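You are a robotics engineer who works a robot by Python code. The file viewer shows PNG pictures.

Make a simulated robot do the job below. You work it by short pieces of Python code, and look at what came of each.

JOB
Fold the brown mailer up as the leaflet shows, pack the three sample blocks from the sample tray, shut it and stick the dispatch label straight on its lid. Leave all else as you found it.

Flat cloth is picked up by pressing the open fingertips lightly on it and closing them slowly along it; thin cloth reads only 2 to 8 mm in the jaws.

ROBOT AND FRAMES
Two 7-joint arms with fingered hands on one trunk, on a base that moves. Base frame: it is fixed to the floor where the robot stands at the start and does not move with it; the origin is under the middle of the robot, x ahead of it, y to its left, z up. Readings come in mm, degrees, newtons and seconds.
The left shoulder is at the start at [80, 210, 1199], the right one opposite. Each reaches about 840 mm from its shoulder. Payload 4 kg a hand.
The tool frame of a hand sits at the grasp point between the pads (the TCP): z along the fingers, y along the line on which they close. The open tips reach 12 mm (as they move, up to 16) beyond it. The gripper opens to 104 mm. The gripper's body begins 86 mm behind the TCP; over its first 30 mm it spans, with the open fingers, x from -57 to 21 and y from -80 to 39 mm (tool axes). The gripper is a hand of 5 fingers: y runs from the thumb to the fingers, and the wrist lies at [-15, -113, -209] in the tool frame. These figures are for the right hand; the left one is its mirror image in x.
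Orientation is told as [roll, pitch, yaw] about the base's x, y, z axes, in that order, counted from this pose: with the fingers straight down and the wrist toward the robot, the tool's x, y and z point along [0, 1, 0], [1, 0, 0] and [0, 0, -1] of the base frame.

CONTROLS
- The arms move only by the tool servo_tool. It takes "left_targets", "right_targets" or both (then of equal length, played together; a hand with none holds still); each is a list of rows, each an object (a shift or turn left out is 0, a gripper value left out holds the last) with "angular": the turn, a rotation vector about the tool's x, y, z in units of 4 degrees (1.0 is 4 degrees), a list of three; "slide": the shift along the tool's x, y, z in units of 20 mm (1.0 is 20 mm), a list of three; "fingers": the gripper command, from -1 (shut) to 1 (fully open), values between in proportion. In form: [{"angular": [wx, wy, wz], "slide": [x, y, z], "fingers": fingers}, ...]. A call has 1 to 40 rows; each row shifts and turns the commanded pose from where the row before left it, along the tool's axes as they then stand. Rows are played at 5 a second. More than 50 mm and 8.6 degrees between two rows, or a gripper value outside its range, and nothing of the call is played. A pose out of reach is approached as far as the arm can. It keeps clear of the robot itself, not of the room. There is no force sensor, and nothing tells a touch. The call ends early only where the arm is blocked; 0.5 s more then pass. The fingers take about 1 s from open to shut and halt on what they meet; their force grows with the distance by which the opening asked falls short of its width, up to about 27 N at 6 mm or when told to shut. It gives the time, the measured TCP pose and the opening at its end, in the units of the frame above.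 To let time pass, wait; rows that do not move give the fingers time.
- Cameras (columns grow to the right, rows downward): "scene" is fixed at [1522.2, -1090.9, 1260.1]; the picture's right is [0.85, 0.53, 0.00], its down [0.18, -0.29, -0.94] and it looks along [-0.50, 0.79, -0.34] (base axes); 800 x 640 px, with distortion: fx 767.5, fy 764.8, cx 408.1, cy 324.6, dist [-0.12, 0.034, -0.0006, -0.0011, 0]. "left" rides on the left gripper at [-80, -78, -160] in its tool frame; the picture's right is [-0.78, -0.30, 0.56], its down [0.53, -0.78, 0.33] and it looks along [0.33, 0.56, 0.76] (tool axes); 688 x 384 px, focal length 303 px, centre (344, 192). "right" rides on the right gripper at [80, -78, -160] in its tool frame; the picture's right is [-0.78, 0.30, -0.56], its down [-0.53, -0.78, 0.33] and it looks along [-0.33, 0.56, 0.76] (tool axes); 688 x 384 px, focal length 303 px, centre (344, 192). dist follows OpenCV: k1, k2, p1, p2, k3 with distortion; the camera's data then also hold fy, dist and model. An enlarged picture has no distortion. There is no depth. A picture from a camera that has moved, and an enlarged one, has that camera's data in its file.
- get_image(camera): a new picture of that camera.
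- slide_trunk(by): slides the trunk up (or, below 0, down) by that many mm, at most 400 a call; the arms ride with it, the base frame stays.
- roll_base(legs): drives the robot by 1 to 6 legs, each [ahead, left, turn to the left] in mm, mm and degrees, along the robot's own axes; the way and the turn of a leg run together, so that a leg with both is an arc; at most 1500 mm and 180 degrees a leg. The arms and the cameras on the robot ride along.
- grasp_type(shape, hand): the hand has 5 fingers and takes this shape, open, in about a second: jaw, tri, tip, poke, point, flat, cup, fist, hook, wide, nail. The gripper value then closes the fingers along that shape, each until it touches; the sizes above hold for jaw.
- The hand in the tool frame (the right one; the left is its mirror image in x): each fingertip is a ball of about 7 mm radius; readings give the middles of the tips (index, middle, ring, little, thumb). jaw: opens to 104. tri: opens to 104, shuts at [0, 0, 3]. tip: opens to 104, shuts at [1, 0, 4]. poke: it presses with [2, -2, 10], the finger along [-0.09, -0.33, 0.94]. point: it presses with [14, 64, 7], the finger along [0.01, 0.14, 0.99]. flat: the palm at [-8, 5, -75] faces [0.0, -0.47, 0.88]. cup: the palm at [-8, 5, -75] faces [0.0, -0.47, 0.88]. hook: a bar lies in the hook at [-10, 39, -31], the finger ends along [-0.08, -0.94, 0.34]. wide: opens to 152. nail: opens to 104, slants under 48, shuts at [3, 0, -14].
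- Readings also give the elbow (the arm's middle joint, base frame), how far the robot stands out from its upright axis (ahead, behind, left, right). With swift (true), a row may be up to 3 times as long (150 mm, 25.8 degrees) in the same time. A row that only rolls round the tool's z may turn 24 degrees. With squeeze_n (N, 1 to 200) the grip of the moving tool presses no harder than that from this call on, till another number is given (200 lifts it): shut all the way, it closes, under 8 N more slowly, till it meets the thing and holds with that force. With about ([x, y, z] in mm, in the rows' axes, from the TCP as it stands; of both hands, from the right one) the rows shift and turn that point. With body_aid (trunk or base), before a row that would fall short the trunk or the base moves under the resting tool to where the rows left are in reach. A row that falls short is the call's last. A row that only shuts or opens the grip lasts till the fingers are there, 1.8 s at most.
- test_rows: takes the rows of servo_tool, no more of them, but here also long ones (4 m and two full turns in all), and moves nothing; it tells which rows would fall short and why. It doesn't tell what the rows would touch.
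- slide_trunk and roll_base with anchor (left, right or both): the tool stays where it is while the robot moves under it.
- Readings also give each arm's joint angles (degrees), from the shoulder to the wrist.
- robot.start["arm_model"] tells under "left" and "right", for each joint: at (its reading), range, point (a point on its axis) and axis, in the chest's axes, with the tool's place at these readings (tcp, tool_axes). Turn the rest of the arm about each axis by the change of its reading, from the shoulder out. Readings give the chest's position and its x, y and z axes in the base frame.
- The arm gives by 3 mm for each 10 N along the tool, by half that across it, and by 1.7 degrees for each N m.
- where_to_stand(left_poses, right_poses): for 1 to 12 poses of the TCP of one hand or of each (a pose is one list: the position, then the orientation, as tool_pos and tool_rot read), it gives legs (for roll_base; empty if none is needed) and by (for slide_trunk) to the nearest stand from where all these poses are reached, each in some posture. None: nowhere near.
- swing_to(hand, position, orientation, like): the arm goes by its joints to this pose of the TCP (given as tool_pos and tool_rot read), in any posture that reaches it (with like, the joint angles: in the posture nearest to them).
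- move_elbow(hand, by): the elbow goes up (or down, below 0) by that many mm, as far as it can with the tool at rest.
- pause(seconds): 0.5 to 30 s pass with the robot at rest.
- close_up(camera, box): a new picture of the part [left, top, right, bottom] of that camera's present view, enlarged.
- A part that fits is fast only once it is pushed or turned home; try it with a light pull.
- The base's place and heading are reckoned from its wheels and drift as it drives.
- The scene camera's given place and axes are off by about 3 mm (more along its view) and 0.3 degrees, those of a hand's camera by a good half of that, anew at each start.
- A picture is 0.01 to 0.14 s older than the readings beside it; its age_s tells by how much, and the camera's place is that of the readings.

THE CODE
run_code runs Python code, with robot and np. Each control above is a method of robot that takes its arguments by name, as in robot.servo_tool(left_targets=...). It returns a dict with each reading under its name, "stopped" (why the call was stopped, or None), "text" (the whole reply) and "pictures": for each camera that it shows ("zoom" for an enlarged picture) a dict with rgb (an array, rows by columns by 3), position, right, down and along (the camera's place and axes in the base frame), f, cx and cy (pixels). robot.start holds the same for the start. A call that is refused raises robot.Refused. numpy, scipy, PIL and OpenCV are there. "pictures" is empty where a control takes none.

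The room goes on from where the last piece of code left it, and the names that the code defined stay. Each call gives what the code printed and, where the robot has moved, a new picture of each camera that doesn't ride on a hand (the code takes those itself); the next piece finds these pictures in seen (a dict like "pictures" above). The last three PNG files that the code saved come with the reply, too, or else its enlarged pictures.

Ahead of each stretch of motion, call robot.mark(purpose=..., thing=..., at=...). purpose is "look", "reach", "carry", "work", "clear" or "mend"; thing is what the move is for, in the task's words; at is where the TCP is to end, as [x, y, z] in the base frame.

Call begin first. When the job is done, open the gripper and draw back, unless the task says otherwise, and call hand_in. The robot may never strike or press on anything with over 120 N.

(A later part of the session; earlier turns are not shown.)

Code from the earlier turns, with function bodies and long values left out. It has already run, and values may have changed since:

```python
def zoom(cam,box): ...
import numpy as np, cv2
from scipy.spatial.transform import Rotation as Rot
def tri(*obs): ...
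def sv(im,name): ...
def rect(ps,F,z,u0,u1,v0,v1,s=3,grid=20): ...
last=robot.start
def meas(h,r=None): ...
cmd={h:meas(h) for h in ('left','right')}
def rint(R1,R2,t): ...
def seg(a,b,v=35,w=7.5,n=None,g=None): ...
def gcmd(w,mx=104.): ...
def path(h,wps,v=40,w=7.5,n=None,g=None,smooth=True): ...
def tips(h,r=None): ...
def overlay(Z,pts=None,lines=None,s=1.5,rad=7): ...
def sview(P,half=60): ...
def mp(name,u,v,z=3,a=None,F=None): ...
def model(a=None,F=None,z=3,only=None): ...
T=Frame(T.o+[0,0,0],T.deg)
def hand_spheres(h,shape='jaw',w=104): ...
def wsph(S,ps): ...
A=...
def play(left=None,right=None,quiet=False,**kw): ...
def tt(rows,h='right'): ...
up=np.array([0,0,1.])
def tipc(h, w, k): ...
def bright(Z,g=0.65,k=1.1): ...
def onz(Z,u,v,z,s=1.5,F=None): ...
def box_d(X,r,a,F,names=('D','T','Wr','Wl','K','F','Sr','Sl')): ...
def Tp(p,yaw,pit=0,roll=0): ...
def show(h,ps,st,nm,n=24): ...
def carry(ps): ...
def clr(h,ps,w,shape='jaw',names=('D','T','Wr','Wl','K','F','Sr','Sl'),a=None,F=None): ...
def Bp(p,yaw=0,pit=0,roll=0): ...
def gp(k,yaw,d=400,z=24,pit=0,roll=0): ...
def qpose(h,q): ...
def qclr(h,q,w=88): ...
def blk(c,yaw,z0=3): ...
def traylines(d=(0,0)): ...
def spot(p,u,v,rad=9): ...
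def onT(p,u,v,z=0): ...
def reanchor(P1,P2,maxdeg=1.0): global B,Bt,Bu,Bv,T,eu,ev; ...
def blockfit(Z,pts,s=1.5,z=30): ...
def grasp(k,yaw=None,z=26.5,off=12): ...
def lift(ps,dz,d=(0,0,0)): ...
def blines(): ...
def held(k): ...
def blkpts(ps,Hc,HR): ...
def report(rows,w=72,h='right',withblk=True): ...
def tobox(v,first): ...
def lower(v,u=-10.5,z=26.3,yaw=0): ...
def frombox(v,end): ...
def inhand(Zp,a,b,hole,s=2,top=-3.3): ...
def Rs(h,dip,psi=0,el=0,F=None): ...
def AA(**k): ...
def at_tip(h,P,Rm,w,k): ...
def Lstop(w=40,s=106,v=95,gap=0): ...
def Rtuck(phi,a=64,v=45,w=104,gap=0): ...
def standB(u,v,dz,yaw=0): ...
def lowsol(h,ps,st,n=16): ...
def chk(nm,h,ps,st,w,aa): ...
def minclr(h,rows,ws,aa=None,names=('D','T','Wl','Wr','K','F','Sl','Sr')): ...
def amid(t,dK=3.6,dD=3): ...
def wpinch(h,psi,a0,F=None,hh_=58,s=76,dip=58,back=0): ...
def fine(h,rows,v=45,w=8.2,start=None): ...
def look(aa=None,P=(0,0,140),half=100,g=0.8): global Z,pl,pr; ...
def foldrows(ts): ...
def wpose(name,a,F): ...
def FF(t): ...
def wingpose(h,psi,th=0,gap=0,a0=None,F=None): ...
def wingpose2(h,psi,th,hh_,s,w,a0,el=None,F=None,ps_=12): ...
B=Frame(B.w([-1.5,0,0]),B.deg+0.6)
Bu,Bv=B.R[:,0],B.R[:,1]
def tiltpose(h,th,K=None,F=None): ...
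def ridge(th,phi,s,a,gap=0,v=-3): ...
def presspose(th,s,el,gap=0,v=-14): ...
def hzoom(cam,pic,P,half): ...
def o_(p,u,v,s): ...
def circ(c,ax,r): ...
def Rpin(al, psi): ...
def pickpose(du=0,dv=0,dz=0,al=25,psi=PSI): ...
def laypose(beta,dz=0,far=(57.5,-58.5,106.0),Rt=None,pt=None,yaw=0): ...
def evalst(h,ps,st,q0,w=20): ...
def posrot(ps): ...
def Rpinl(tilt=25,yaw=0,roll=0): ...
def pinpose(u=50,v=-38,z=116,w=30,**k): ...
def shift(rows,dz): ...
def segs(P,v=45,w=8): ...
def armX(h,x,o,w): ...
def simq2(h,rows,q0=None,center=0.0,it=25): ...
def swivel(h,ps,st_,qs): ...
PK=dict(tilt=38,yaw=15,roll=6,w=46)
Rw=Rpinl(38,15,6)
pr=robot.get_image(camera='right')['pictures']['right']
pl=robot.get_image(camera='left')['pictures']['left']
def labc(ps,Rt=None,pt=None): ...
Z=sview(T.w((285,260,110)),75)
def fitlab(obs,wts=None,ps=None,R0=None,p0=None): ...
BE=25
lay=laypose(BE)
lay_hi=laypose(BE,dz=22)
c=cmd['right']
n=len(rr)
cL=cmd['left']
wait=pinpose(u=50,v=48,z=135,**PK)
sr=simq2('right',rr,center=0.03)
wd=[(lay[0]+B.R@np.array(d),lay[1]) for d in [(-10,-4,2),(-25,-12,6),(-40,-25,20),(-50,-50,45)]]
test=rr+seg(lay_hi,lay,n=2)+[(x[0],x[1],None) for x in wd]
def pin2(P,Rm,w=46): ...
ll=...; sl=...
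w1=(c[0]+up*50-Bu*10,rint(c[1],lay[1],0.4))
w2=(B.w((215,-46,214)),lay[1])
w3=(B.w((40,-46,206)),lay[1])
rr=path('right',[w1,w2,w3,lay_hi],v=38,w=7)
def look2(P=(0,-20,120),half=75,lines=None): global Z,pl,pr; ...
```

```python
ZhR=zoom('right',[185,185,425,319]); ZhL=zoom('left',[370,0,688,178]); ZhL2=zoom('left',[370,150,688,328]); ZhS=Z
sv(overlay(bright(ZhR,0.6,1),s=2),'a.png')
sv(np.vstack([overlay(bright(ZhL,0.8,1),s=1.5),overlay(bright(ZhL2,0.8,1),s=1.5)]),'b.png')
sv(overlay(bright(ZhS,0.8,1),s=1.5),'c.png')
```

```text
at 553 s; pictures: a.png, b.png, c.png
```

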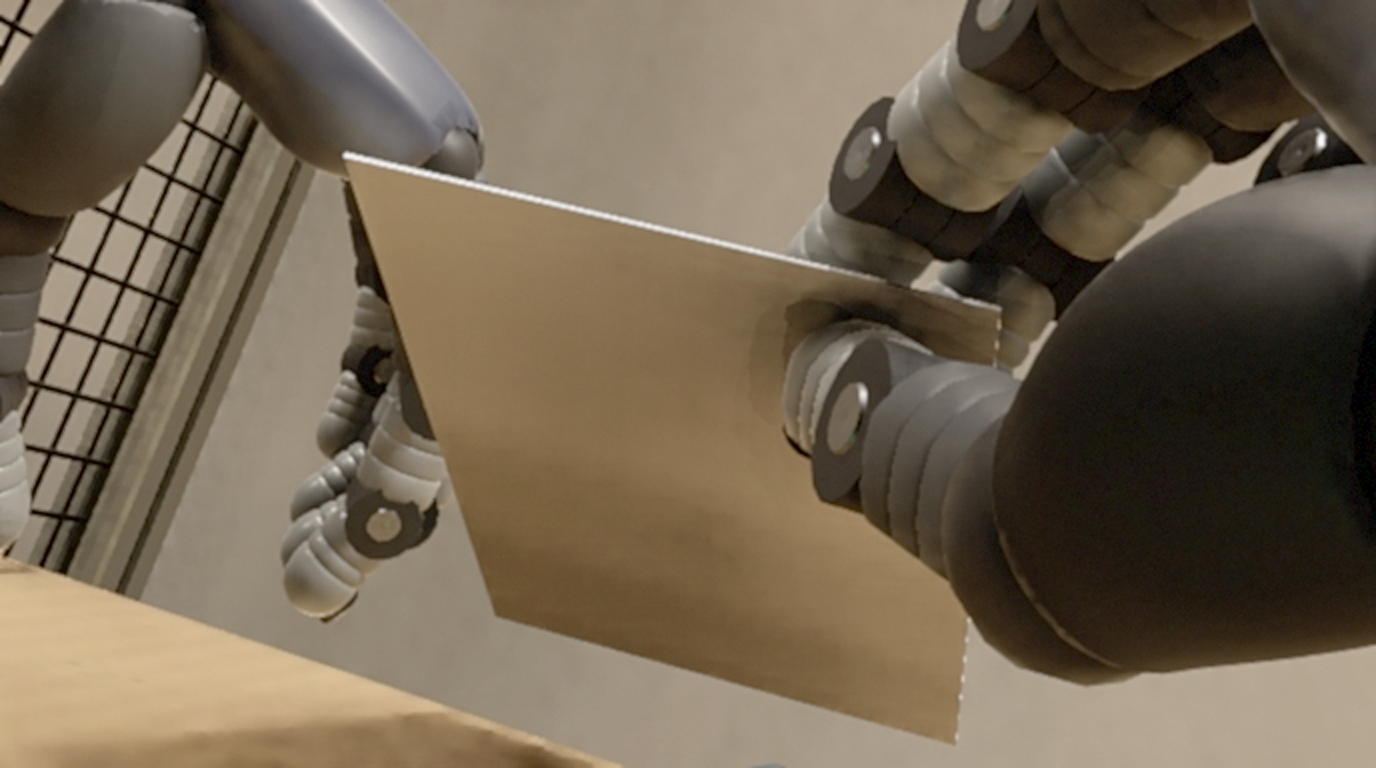

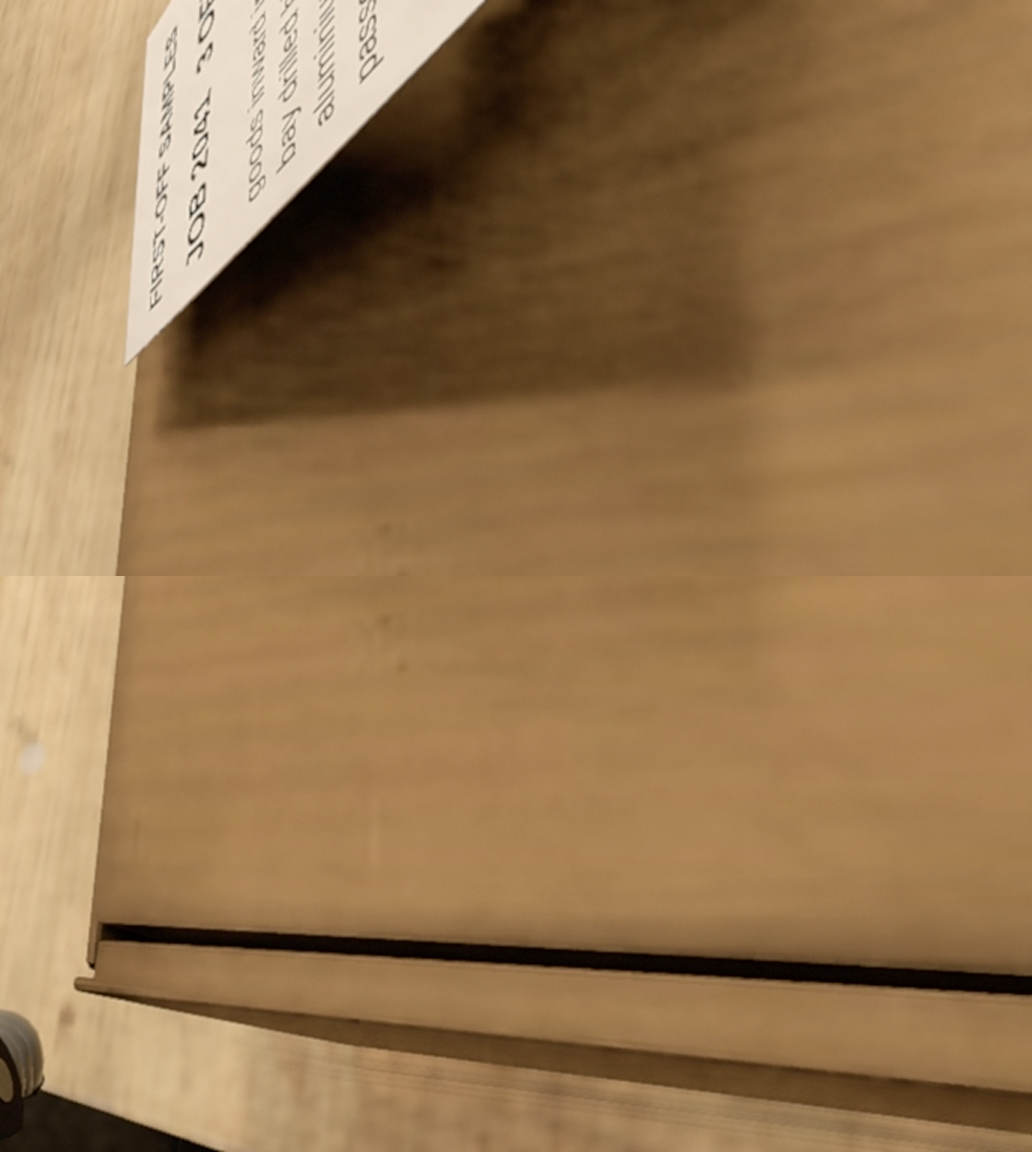

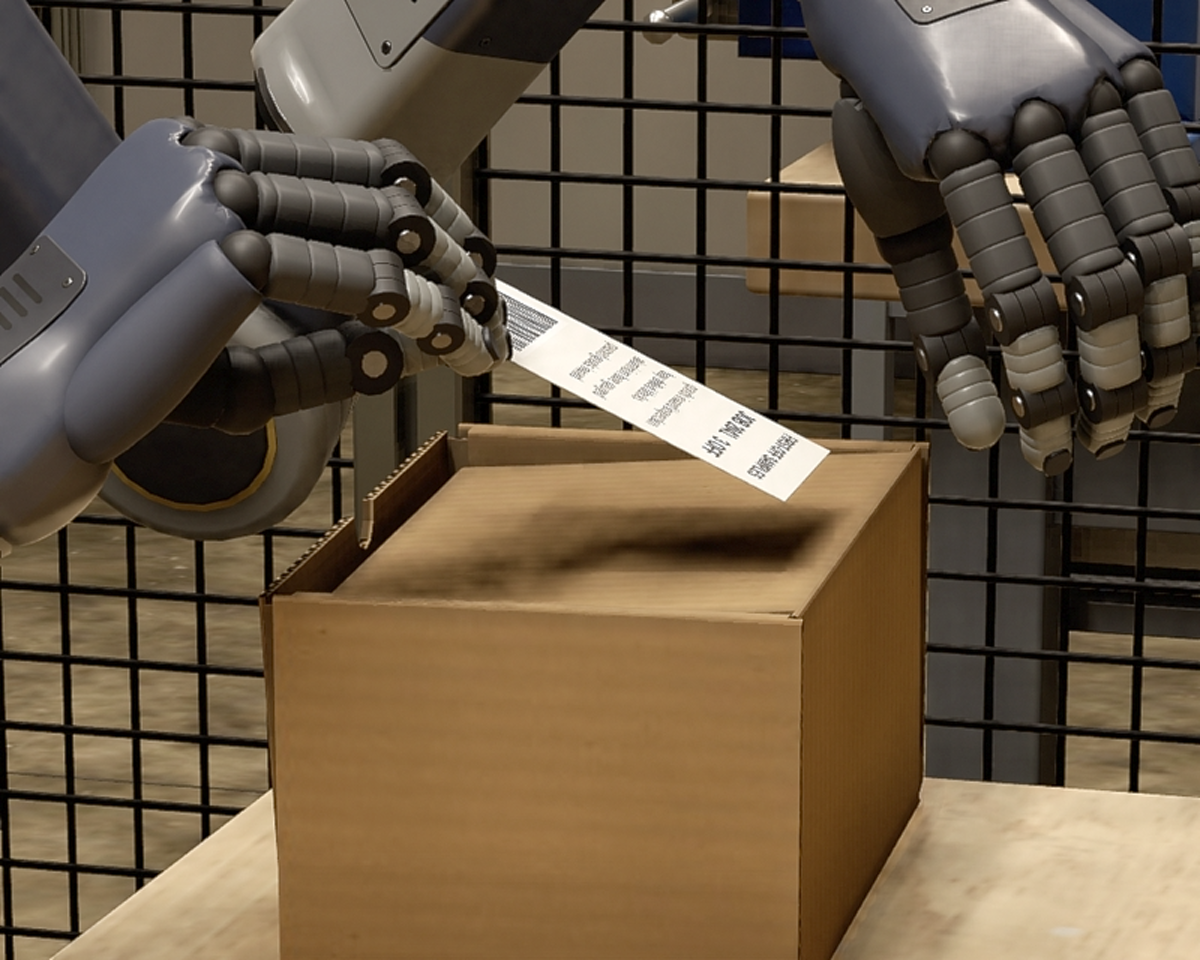

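```python
oR=[(*o_(ZhR,344,155,2),'nl'),(*o_(ZhR,1002,310,2),'nr'),(*o_(ZhR,956,744,2),'fr'),(*o_(ZhR,496,614,2),'fl')]
oL=[(*o_(ZhL,125,365,1.5),'fl'),(*o_(ZhL,147,37,1.5),'fr')]
oS=[(*o_(ZhS,786,501,1.5),'fr'),(*o_(ZhS,830,451,1.5),'fl')]
for nm,ob,w in (('R',oR,None),('RL',oR+oL,None),('RLS',oR+oL+oS,[1]*6+[0.6]*2)):
    Rt,pt=fitlab(ob,w); C=B.l(np.array(labc(meas('right'),Rt,pt))); Rl=B.R.T@meas('right')[1]@Rt
    print(nm,C.round(1).tolist(),'ZYX',Rot.from_matrix(Rl).as_euler('ZYX',degrees=True).round(1))
print('back edge L',[onz(p,u,v,z,F=B).round(1) for p,u,v in ((ZhL,136,358),(ZhL,117,575),(ZhL2,124,0),(ZhL2,97,346)) for z in (105.5,)])
print('left edge L',onz(ZhL2,102,348,106,F=B).round(1),onz(ZhL2,1030,400,101.5,F=B).round(1))
print('rim inner',onz(ZhL2,100,364,107,F=B).round(1),onz(ZhL2,1030,419,107,F=B).round(1),'rim outer',onz(ZhL2,100,402,107,F=B).round(1),onz(ZhL2,1030,514,107,F=B).round(1))
print('scene',onz(ZhS,915,450,106,F=B).round(1),onz(ZhS,793,615,106,F=B).round(1),onz(ZhS,457,468,100,F=B).round(1))
X,e=tri(o_(ZhL2,100,348,1.5),o_(ZhS,915,451,1.5)); print('BL corner',B.l(X).round(1),e)
for k,a,b in (('fl',oL[0],oS[1]),('fr',oL[1],oS[0])):
    X,e=tri(a[:3],b[:3]); print(k,'L+S',B.l(X).round(1),e)
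```

```text
dx [-1.1  0.9  4.   1.5  0.3 -1.5] res [0.1 0.1 0.2 0.2]
R [[59.7, -57.7, 126.9], [-43.7, -57.5, 175.7], [-44.7, 19.5, 173.0], [58.6, 19.3, 124.2]] ZYX [-0.1 25.3 -2.2]
dx [ 0.1 -0.6  0.9  1.2  0.4 -1.6] res [0.7 0.5 0.8 0.4 0.3 0.2]
RL [[56.5, -58.5, 126.9], [-47.2, -58.4, 175.1], [-48.3, 18.5, 172.6], [55.4, 18.4, 124.4]] ZYX [-0.1 25.  -2.1]
dx [ 0.  -0.4  1.1  1.4  0.3 -1.6] res [0.6 0.5 0.9 0.5 0.3 0.3 0.5 0.7]
RLS [[56.6, -58.6, 126.7], [-46.9, -58.4, 175.2], [-48.0, 18.6, 172.6], [55.5, 18.3, 124.1]] ZYX [-0.1 25.1 -2.2]
back edge L [array([ 68.5,   1.8, 105.5]), array([ 67.7,  51.2, 105.5]), array([ 68.2,  31.6, 105.5]), array([ 66.2, 101.1, 105.5])]
left edge L [ 64.7 101.4 106. ] [-45.9 101.3 101.5]
rim inner [ 63.9 104.4 107. ] [-45.8 103.8 107. ] rim outer [ 63.1 110.9 107. ] [-44.9 112.4 107. ]
scene [ 65.3 103.5 106. ] [ 66.  -99.2 106. ] [-62.   81.7 100. ]
BL corner [ 65.4 101.5 106. ] [0.3, 0.3]
fl L+S [ 55.7  17.4 123.2] [0.3, 0.3]
fr L+S [ 57.  -59.8 126.1] [0.0, 0.0]
at 553 s; pictures: none, as the robot has not moved
```

```python
Rlab_t,plab_t=Rt,pt
FAR=(59.5,-57.5,105.2)
lay=laypose(BE,far=FAR,yaw=0.4)
Rp=rint(cmd['left'][1],Rw,0.6)
pinH=pin2((53.5,-22,126),Rp); pinD=pin2((52.3,-22,116.0),Rp)
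cL=cmd['left']
ll=path('left',[(cL[0]+up*20-Bv*15,rint(cL[1],Rp,0.3)),(pinH[0]+up*9+Bu*10+Bv*15,Rp),pinH],n=6)
rr=[(*laypose(BE,dz=z,far=FAR,yaw=0.4),None) for z in (17,12,7,3,0.7,0)]
print(tt(rr),tt(ll,'left'),[int(T.l(o[2][3])[1]) for o in simq2('left',ll,center=0.03)])
print(minclr('left',ll,46),minclr('right',rr,3))
LHc=np.array(labc(lay)); print(B.l(LHc).round(1))
for a,b in zip(rr,ll):
    LHc=np.array(labc(a)); g=np.array([LHc[1]+(LHc[0]-LHc[1])*s+(LHc[2]-LHc[1])*t for s in np.linspace(0,1,24) for t in np.linspace(0,1,16)])
    Xb,rb=wsph(hand_spheres('left','jaw',46),b); Xa,ra=wsph(hand_spheres('right','jaw',3),a)
    print('lab %.0f hands %.0f'%((np.linalg.norm(g[:,None]-Xb[None],axis=2)-rb[None]).min(),(np.linalg.norm(Xa[:,None]-Xb[None],axis=2)-ra[:,None]-rb[None]).min()))
```

```text
every row is in reach every row is in reach [543, 544, 542, 541, 538, 534]
Sl17 Sl21 D21 D23 D23 D14 F23 F19 F14 F11 F9 F8
[[ 59.5 -57.5 105.2]
 [-44.1 -58.2 153.5]
 [-44.6  18.8 153.5]
 [ 59.   19.5 105.2]]
lab 52 hands 132
lab 45 hands 117
lab 32 hands 96
lab 25 hands 76
lab 22 hands 55
lab 10 hands 36
at 553 s; pictures: scene
```

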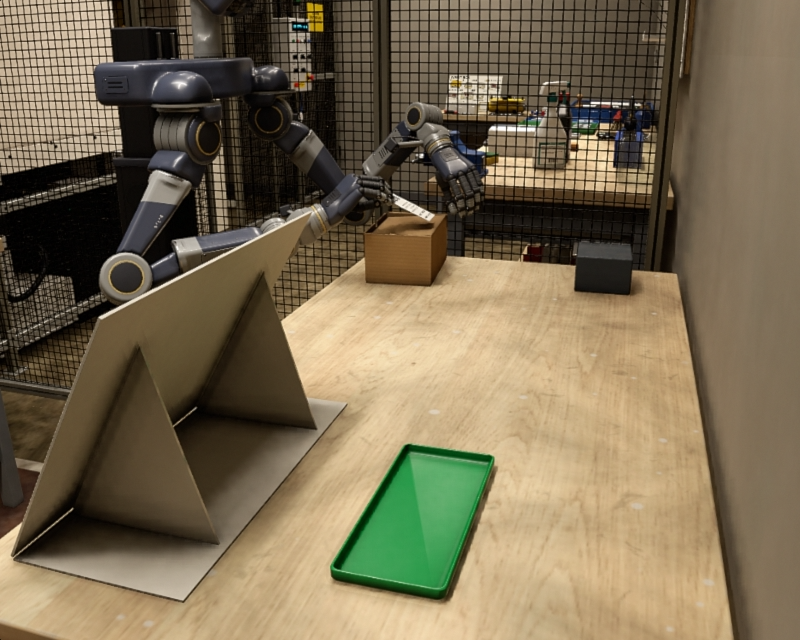

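```python
rr=[(*laypose(BE,dz=z,far=FAR,yaw=0.4),None) for z in (18,14,10,7,4.5,3)]
r=play(left=ll,right=rr)
print(T.l(np.array(last['left_elbow'])).round(),B.l(tips('left')).round(1))
look2()
```

```text
left tcp [ 47.3   6.8 130.7] err [ 0.9 -0.6 -0.8] aerr 0.3 w 46.2 jaw q [  8.  49. -40. 104.  30. -92. -28.] elb [-174.  257.   95.]
right tcp [-34.7 -46.3 149.3] err [-0.1 -0.5 -0. ] aerr 0.0 w 2.3 jaw q [  99.   38. -138.  117.   50.   30.  -16.] elb [-436. -395.   77.]
[-265.  509.   95.] [[ 55.1 -23.6 124.8]
 [ 68.4 -17.1 132.7]
 [ 79.9 -14.2 143.6]
 [ 89.4 -12.5 161.9]
 [ 36.6  36.6 128.2]]
at 554 s; pictures: scene, a.png, b.png
```

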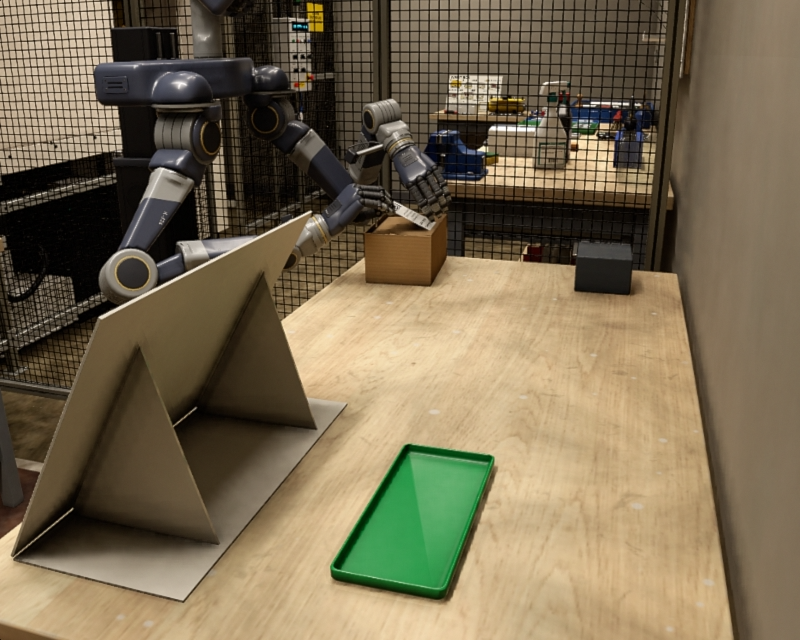

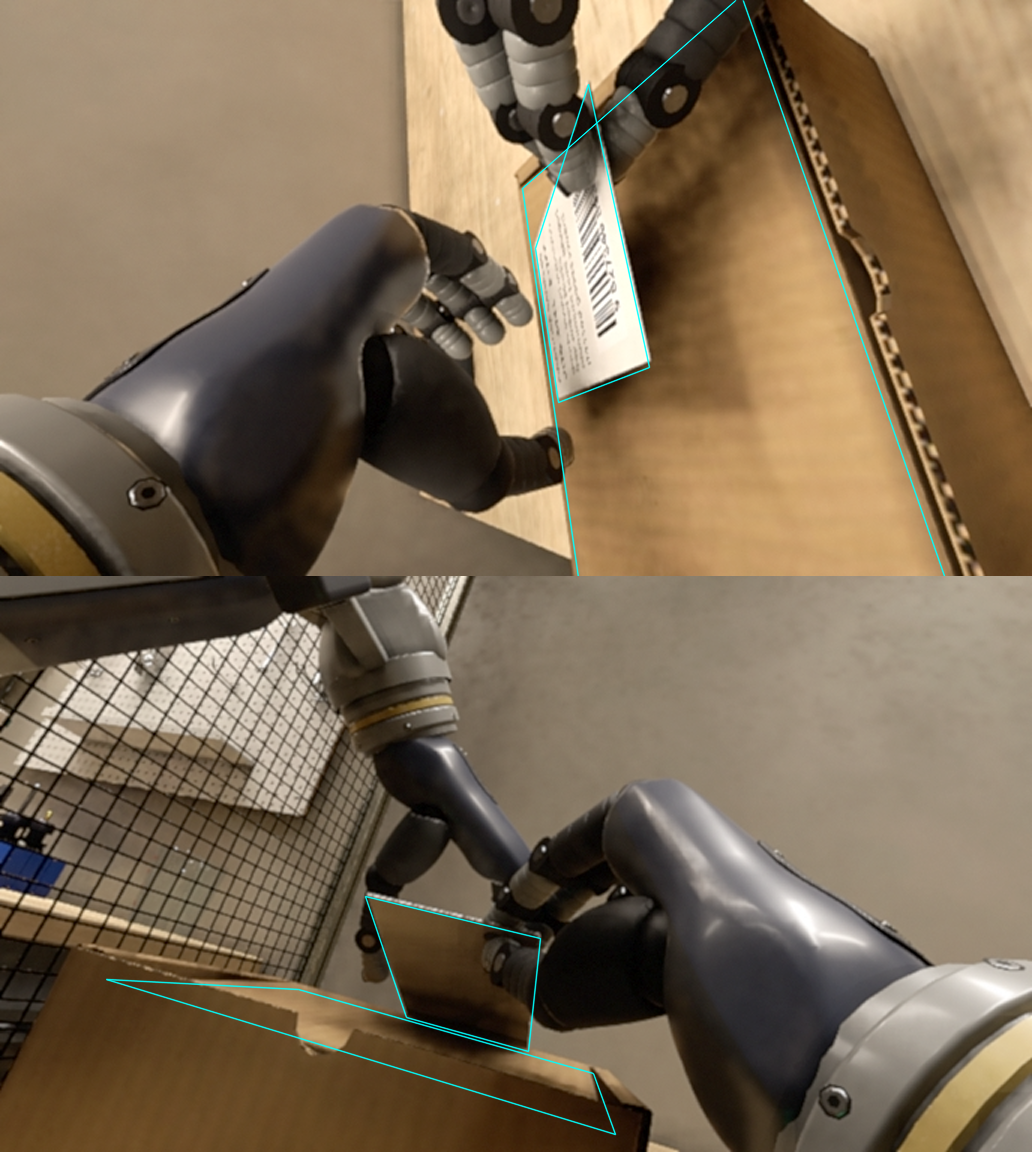

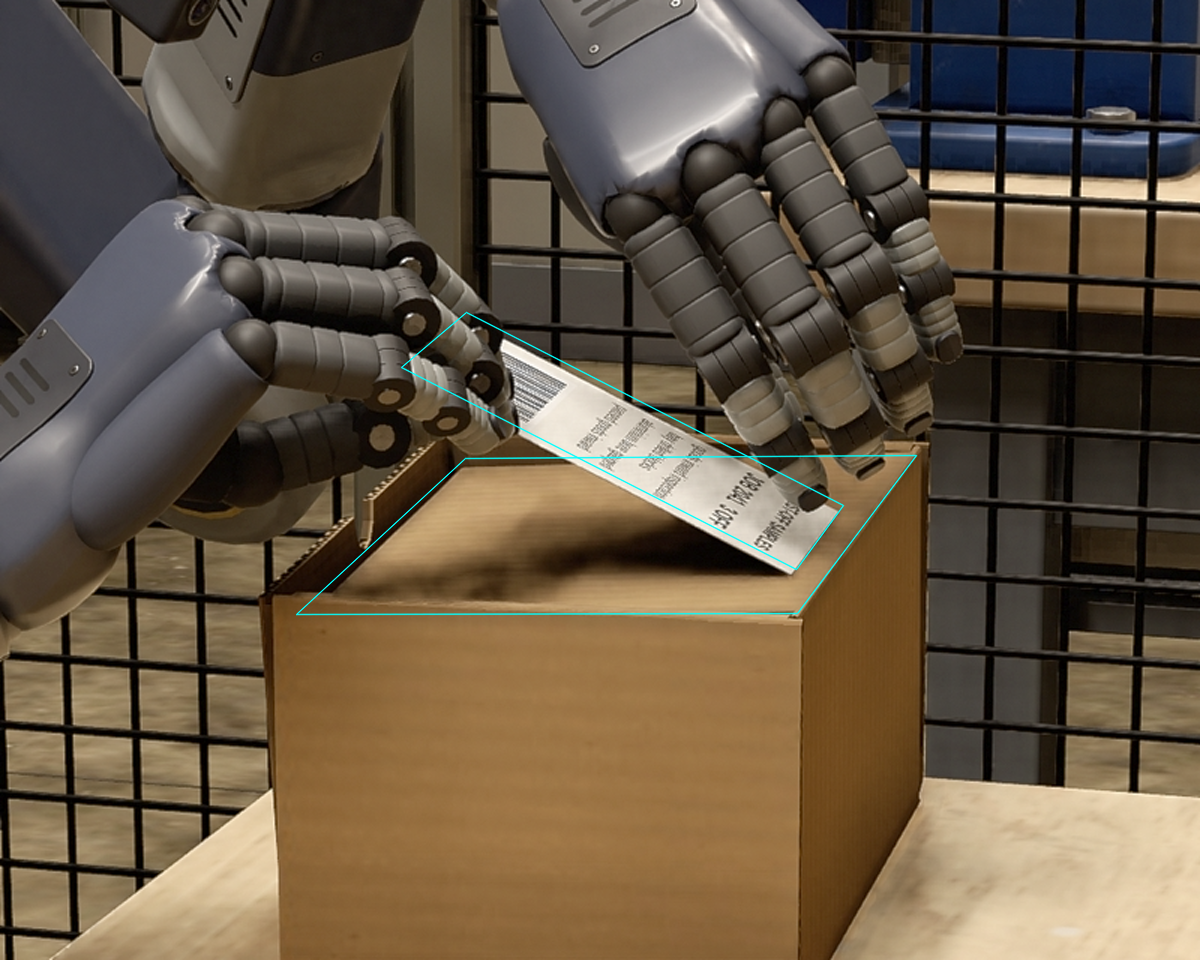

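```python
Za=zoom('left',[290,100,610,279]); Zb_=zoom('left',[290,210,602,384]); Zc_=zoom('left',[380,0,688,172])
im=rect([Za,Zb_,Zc_,pl],B,106.3,-85,85,-125,125,s=5,grid=10)
sv(bright({'rgb':im},0.8,1)['rgb'],'a.png')
ZhS=sview(B.w((45,-20,110)),45)
sv(overlay(bright(ZhS,0.8,1),pts=tips('left')[:1],rad=6.5),'b.png')
```

```text
at 554 s; pictures: a.png, b.png
```

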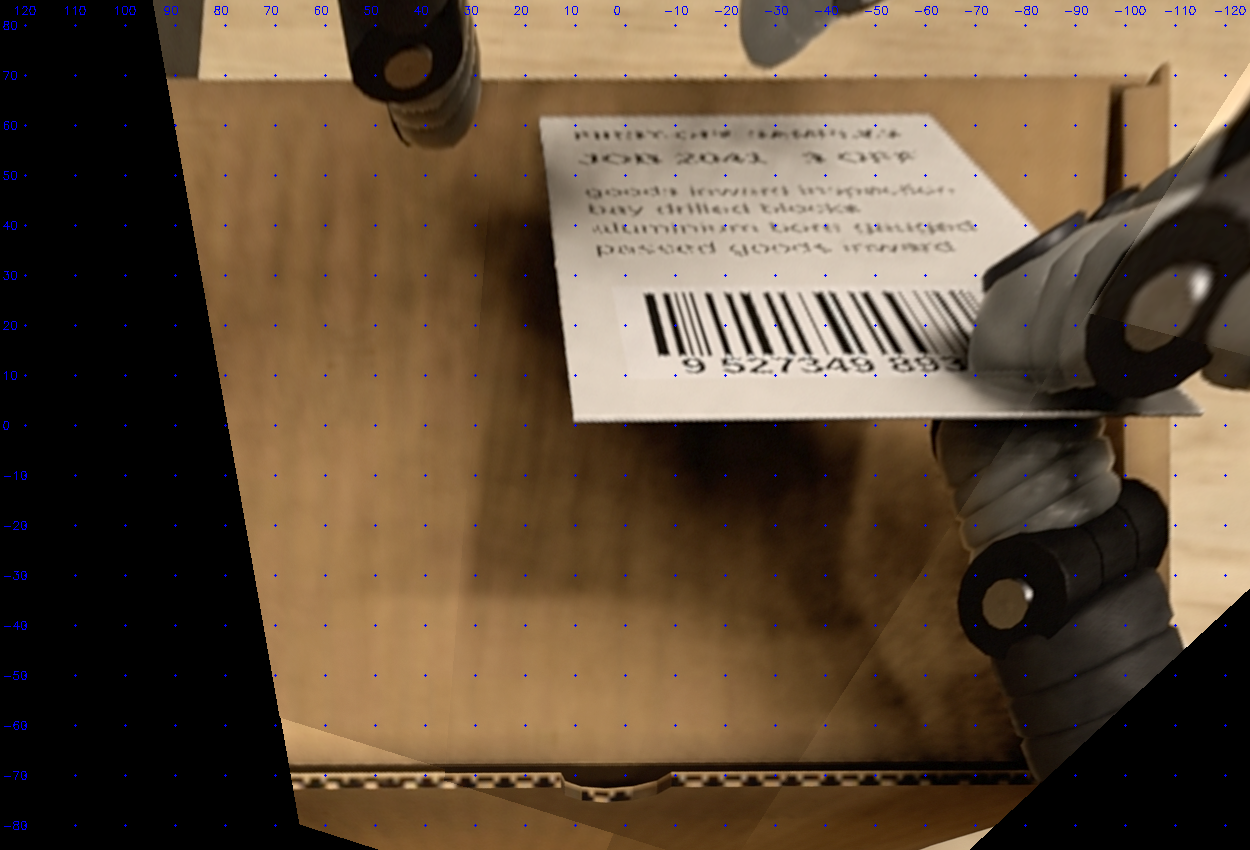

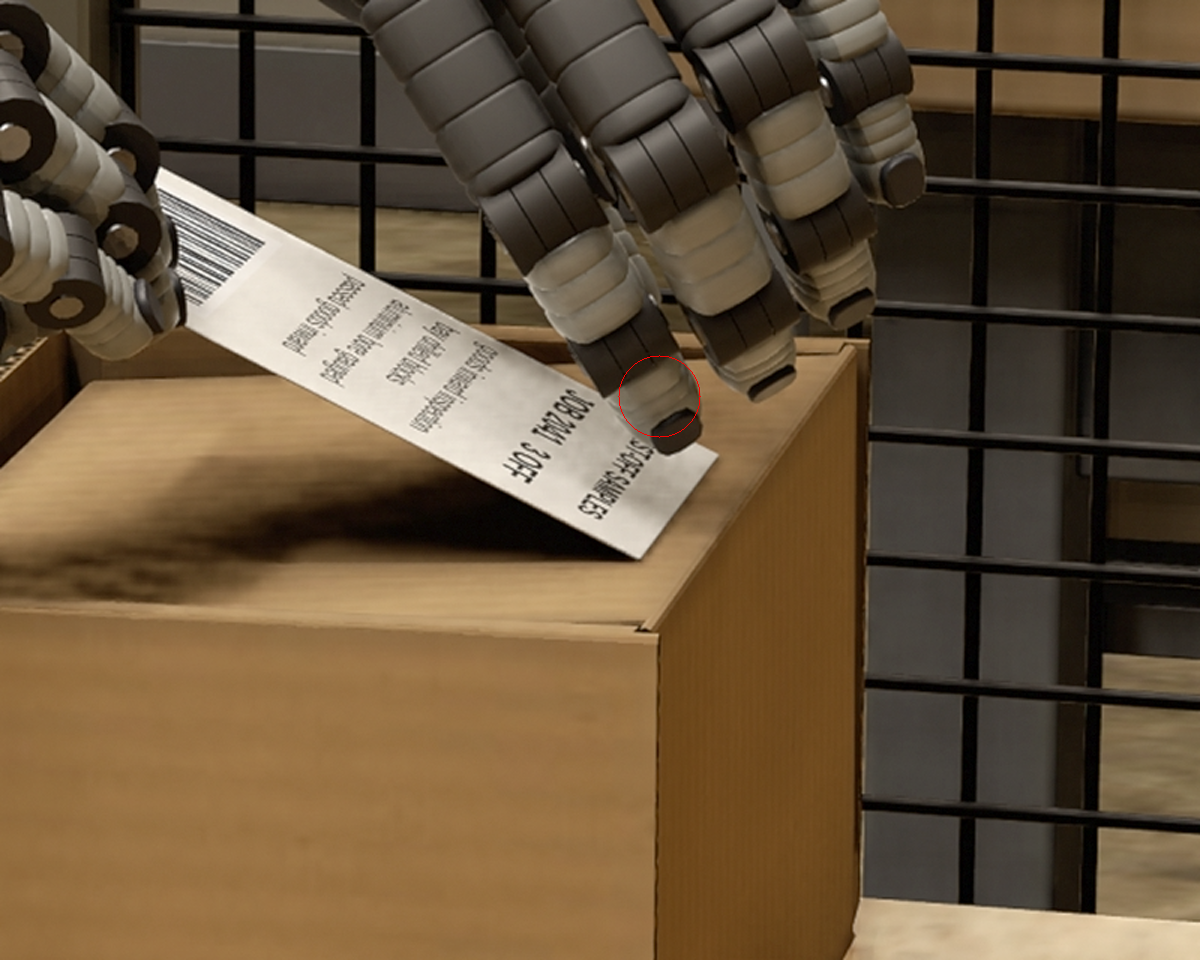

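```python
cL=cmd['left']; cR=cmd['right']
ll=[(cL[0]+B.R@np.array(d),cL[1],None) for d in [(-1.5,0.5,-3),(-2.8,1,-6.5),(-3.2,1,-9.3)]]
rr=[(cR[0]+B.R@np.array(d),cR[1],None) for d in [(0,1,-1.2),(0,1.5,-2.2),(0,1.5,-2.2)]]
robot.mark(purpose='work',thing='dispatch label (pin its far edge on the lid)',at=[float(x) for x in ll[-1][0]])
r=play(left=ll,right=rr)
print(B.l(tips('left')).round(1),B.l(tips('right')).round(1))
look2(P=(20,-20,115),half=55)
```

```text
left tcp [ 43.5   7.5 124.3] err [ 0.3 -1.   2.1] aerr 0.3 w 46.6 jaw q [  9.  47. -41. 106.  30. -92. -28.] elb [-178.  257.   90.]
right tcp [-34.8 -45.3 148.3] err [-0.2 -1.   1.2] aerr 0.0 w 1.0 jaw q [  96.   39. -138.  117.   54.   32.  -19.] elb [-423. -403.   82.]
[[ 51.5 -21.6 118.3]
 [ 64.6 -16.4 126.5]
 [ 76.  -13.4 137.5]
 [ 85.5 -11.7 155.8]
 [ 32.8  37.3 121.7]] [[-34.4 -38.7 154.5]
 [-23.6 -51.6 150.6]
 [-19.3 -67.2 144.8]
 [-17.3 -87.2 147.6]
 [-35.  -42.4 144.8]]
at 555 s; pictures: scene, a.png, b.png
```

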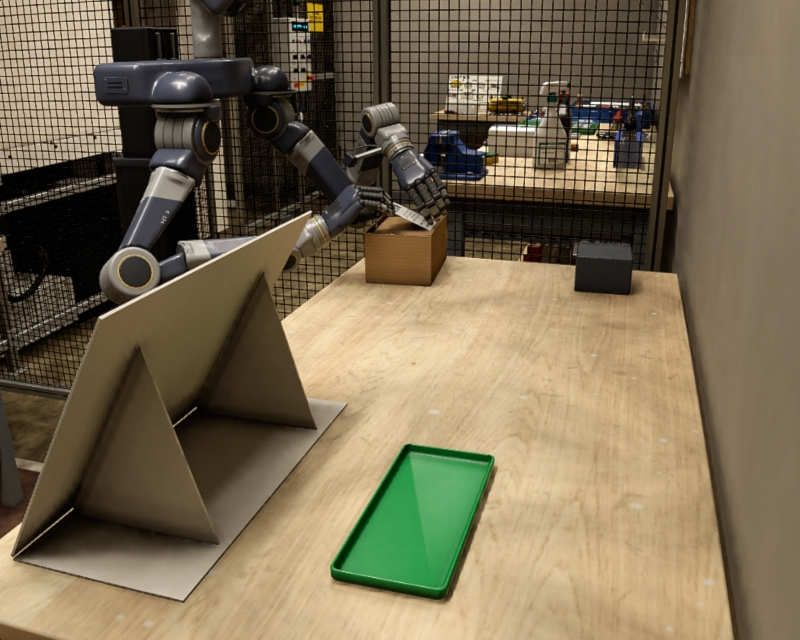

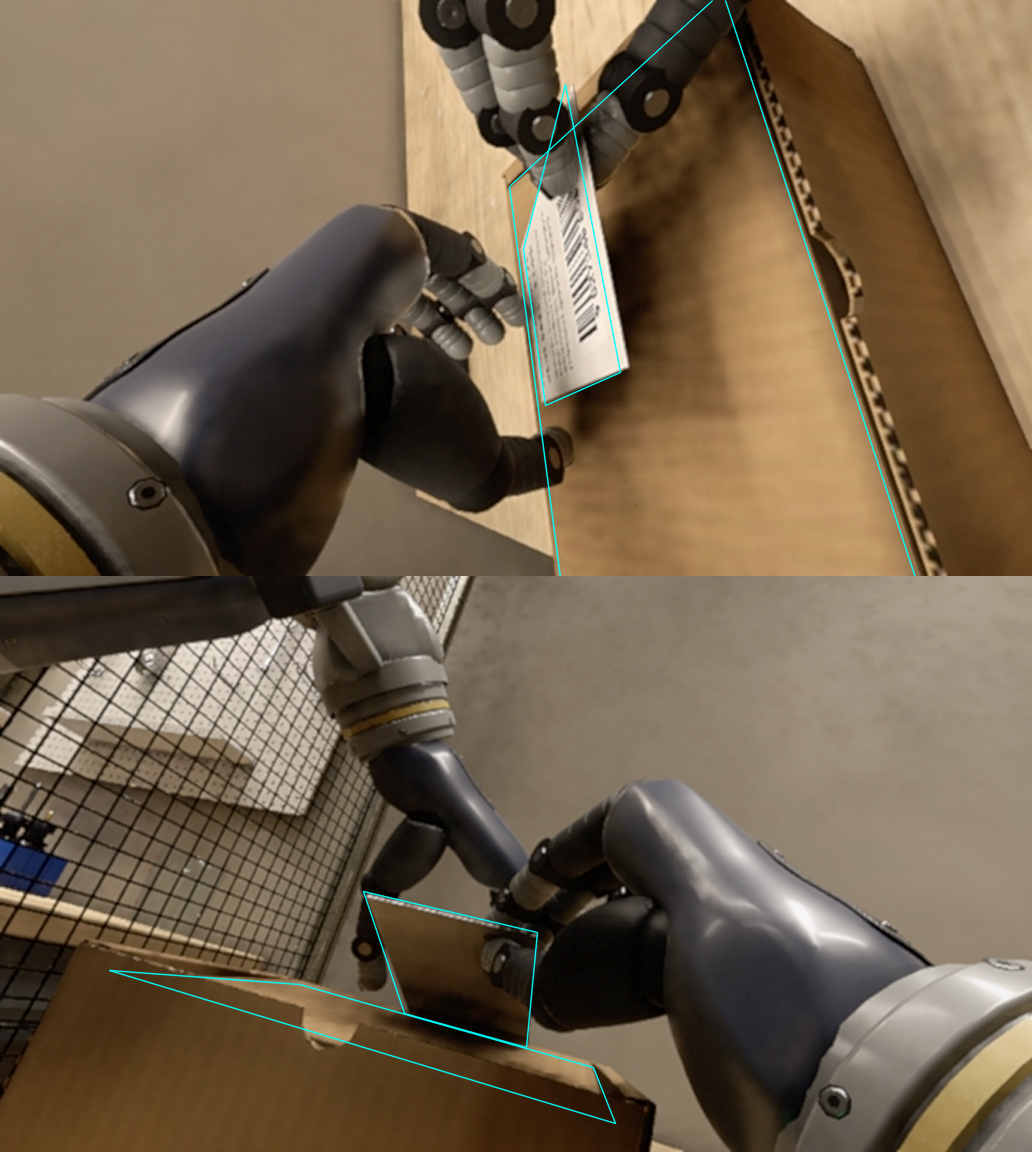

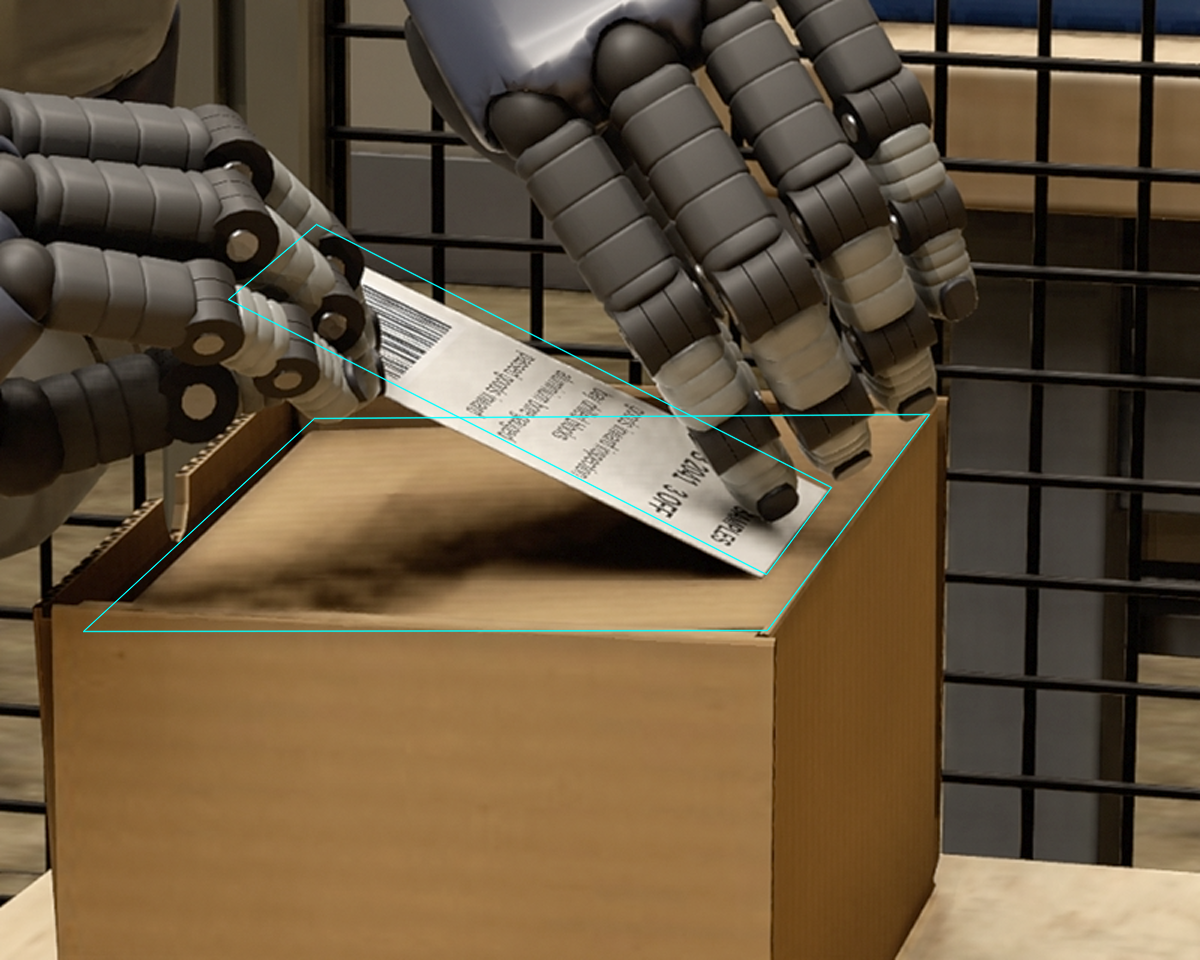

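```python
cL=cmd['left']; cR=cmd['right']
rr=[(cR[0]+B.R@np.array(d),cR[1],g) for d,g in [((0,0,0.5),gcmd(18)),((-2,0,1),None),((-10,-2,1),None),((-22,-5,1),None),((-35,-10,3),None),((-44,-26,16),None),((-48,-50,40),None)]]
ll=[(cL[0]+up*z,cL[1],None) for z in (0,-0.7,-1.2,-2,-3.2,-4,-4)]
print(tt(rr),minclr('right',rr,18))
robot.mark(purpose='clear',thing='dispatch label (let go with the right hand)',at=[float(x) for x in rr[-1][0]])
r=play(left=ll,right=rr)
print(B.l(tips('left')).round(1))
TGT=[mp('D',170+67-u,v,-0.5) for u,v in [(59,-58.5),(-55.3,-58.5),(-55.3,18.5),(59,18.5)]]
look2(P=(0,-20,105),half=65,lines=[TGT])
```

```text
every row is in reach F7 F8 F10 F12 F18 F34 F57
left tcp [ 42.3   6.4 120.9] err [-0.9 -2.   2.7] aerr 0.7 w 46.2 jaw q [  9.  46. -41. 106.  30. -91. -28.] elb [-181.  259.   88.]
right tcp [-83.4 -94.3 188.7] err [-0.8 -0.   1.6] aerr 0.1 w 17.6 jaw q [  94.   63. -143.  130.   67.   47.  -23.] elb [-422. -479.  184.]
[[ 49.1 -22.  115.3]
 [ 63.4 -17.5 123.3]
 [ 74.8 -14.5 134.2]
 [ 84.2 -12.7 152.6]
 [ 31.7  36.2 118.1]]
at 558 s; pictures: scene, a.png, b.png
```

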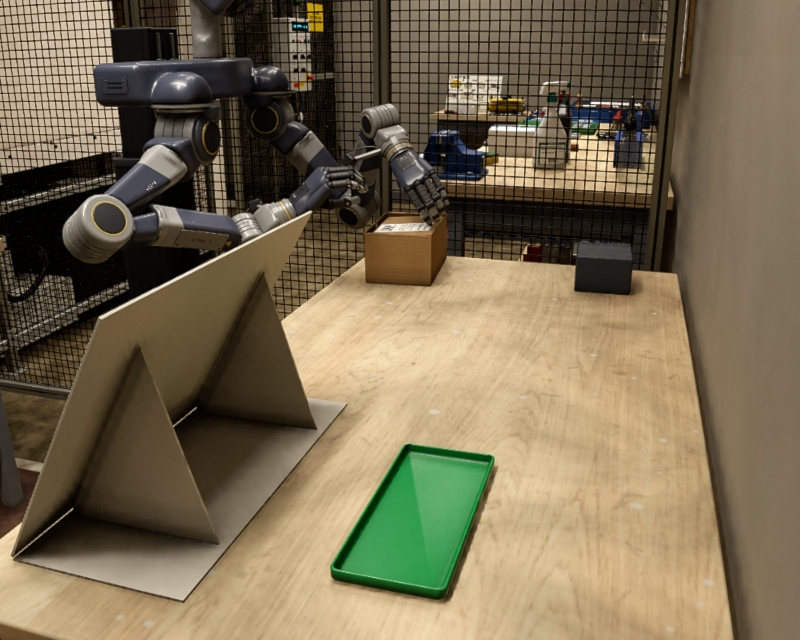

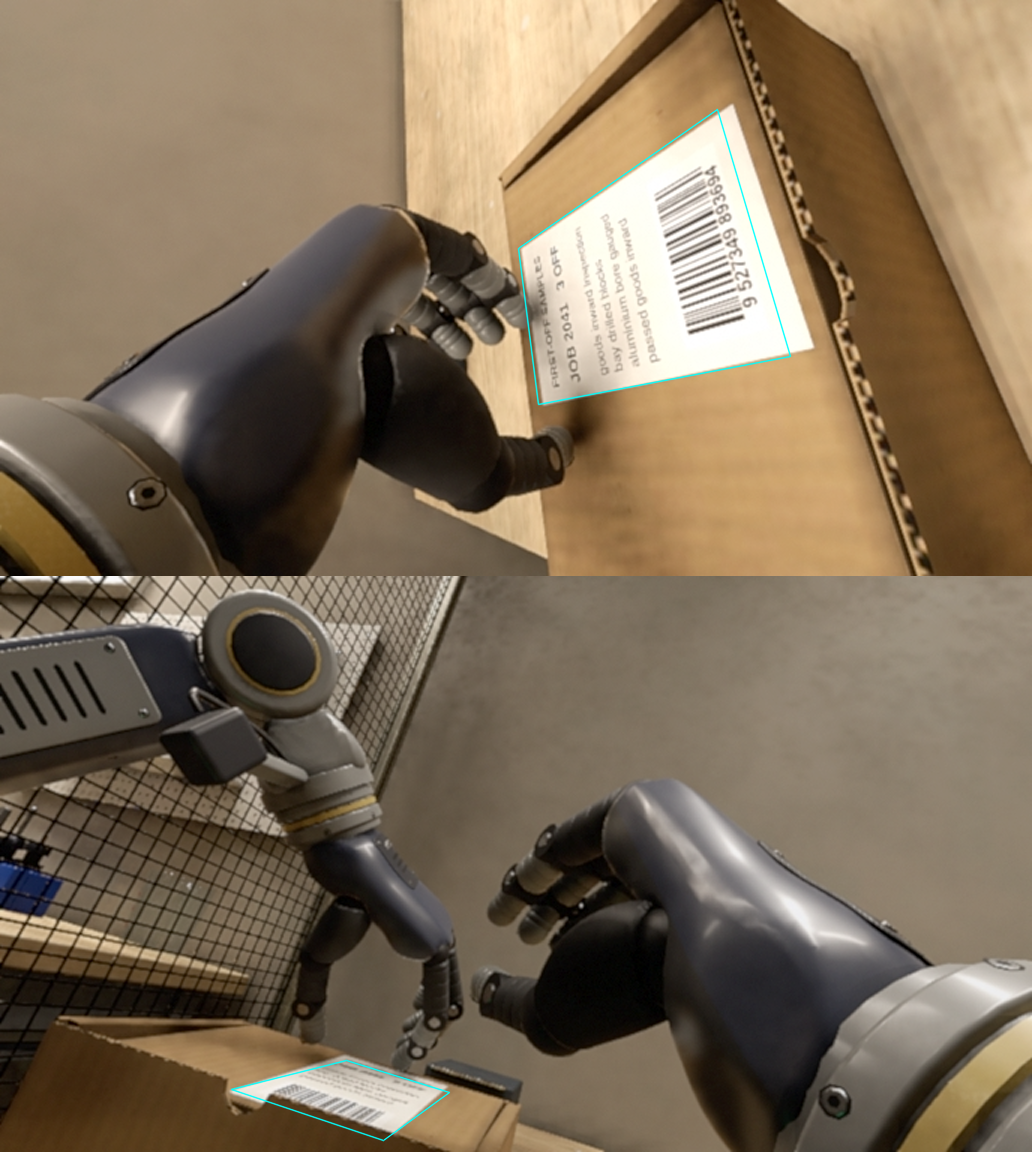

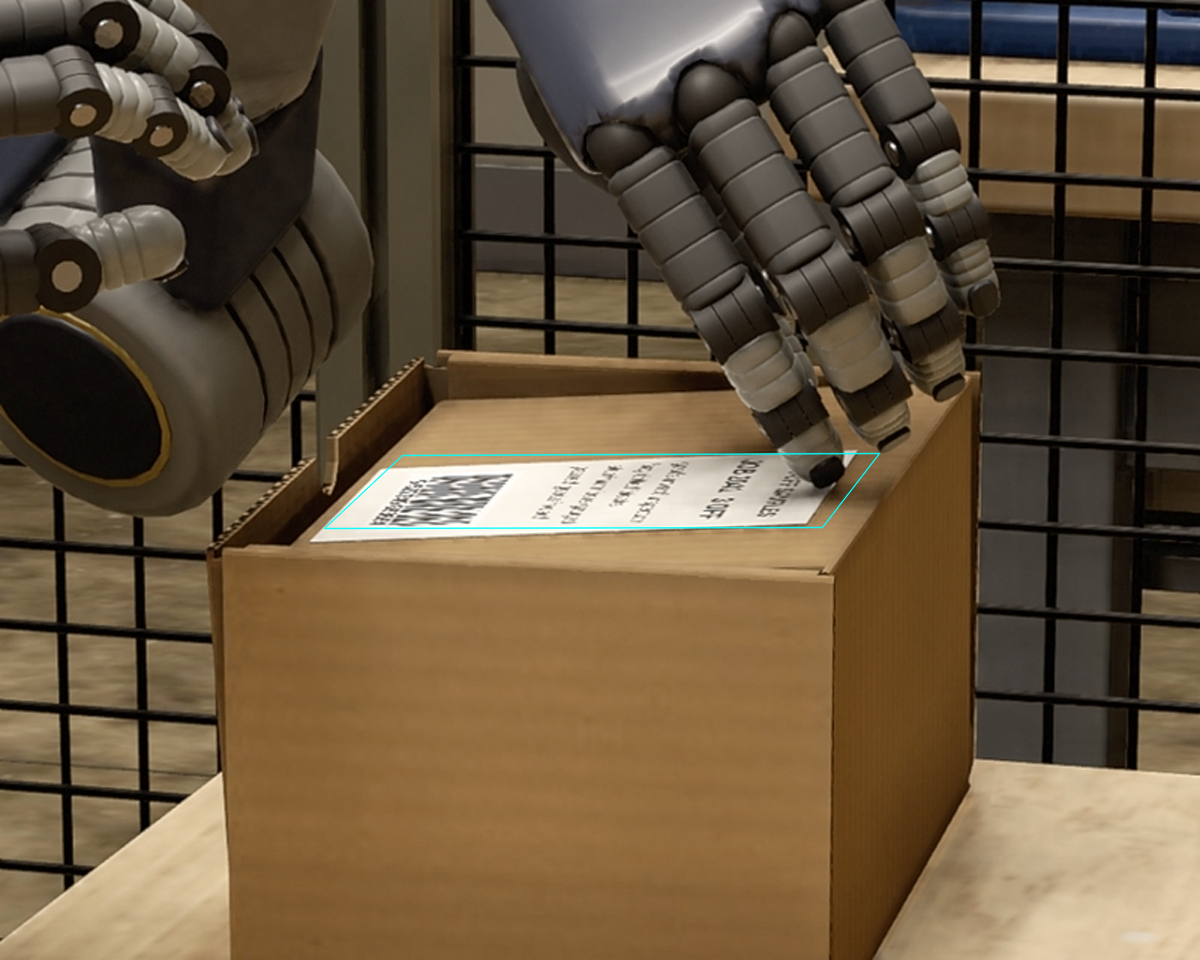

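```python
Za=zoom('left',[310,140,600,302]); Zb_=zoom('left',[340,40,630,202]); ZhS=sview(B.w((0,-20,103)),50)
sv(np.vstack([overlay(bright(Zb_,1.0,1),s=1.6),overlay(bright(Za,1.0,1),s=1.6)]),'a.png')
sv(overlay(bright(ZhS,0.9,1)),'b.png')
```

```text
at 558 s; pictures: a.png, b.png
```

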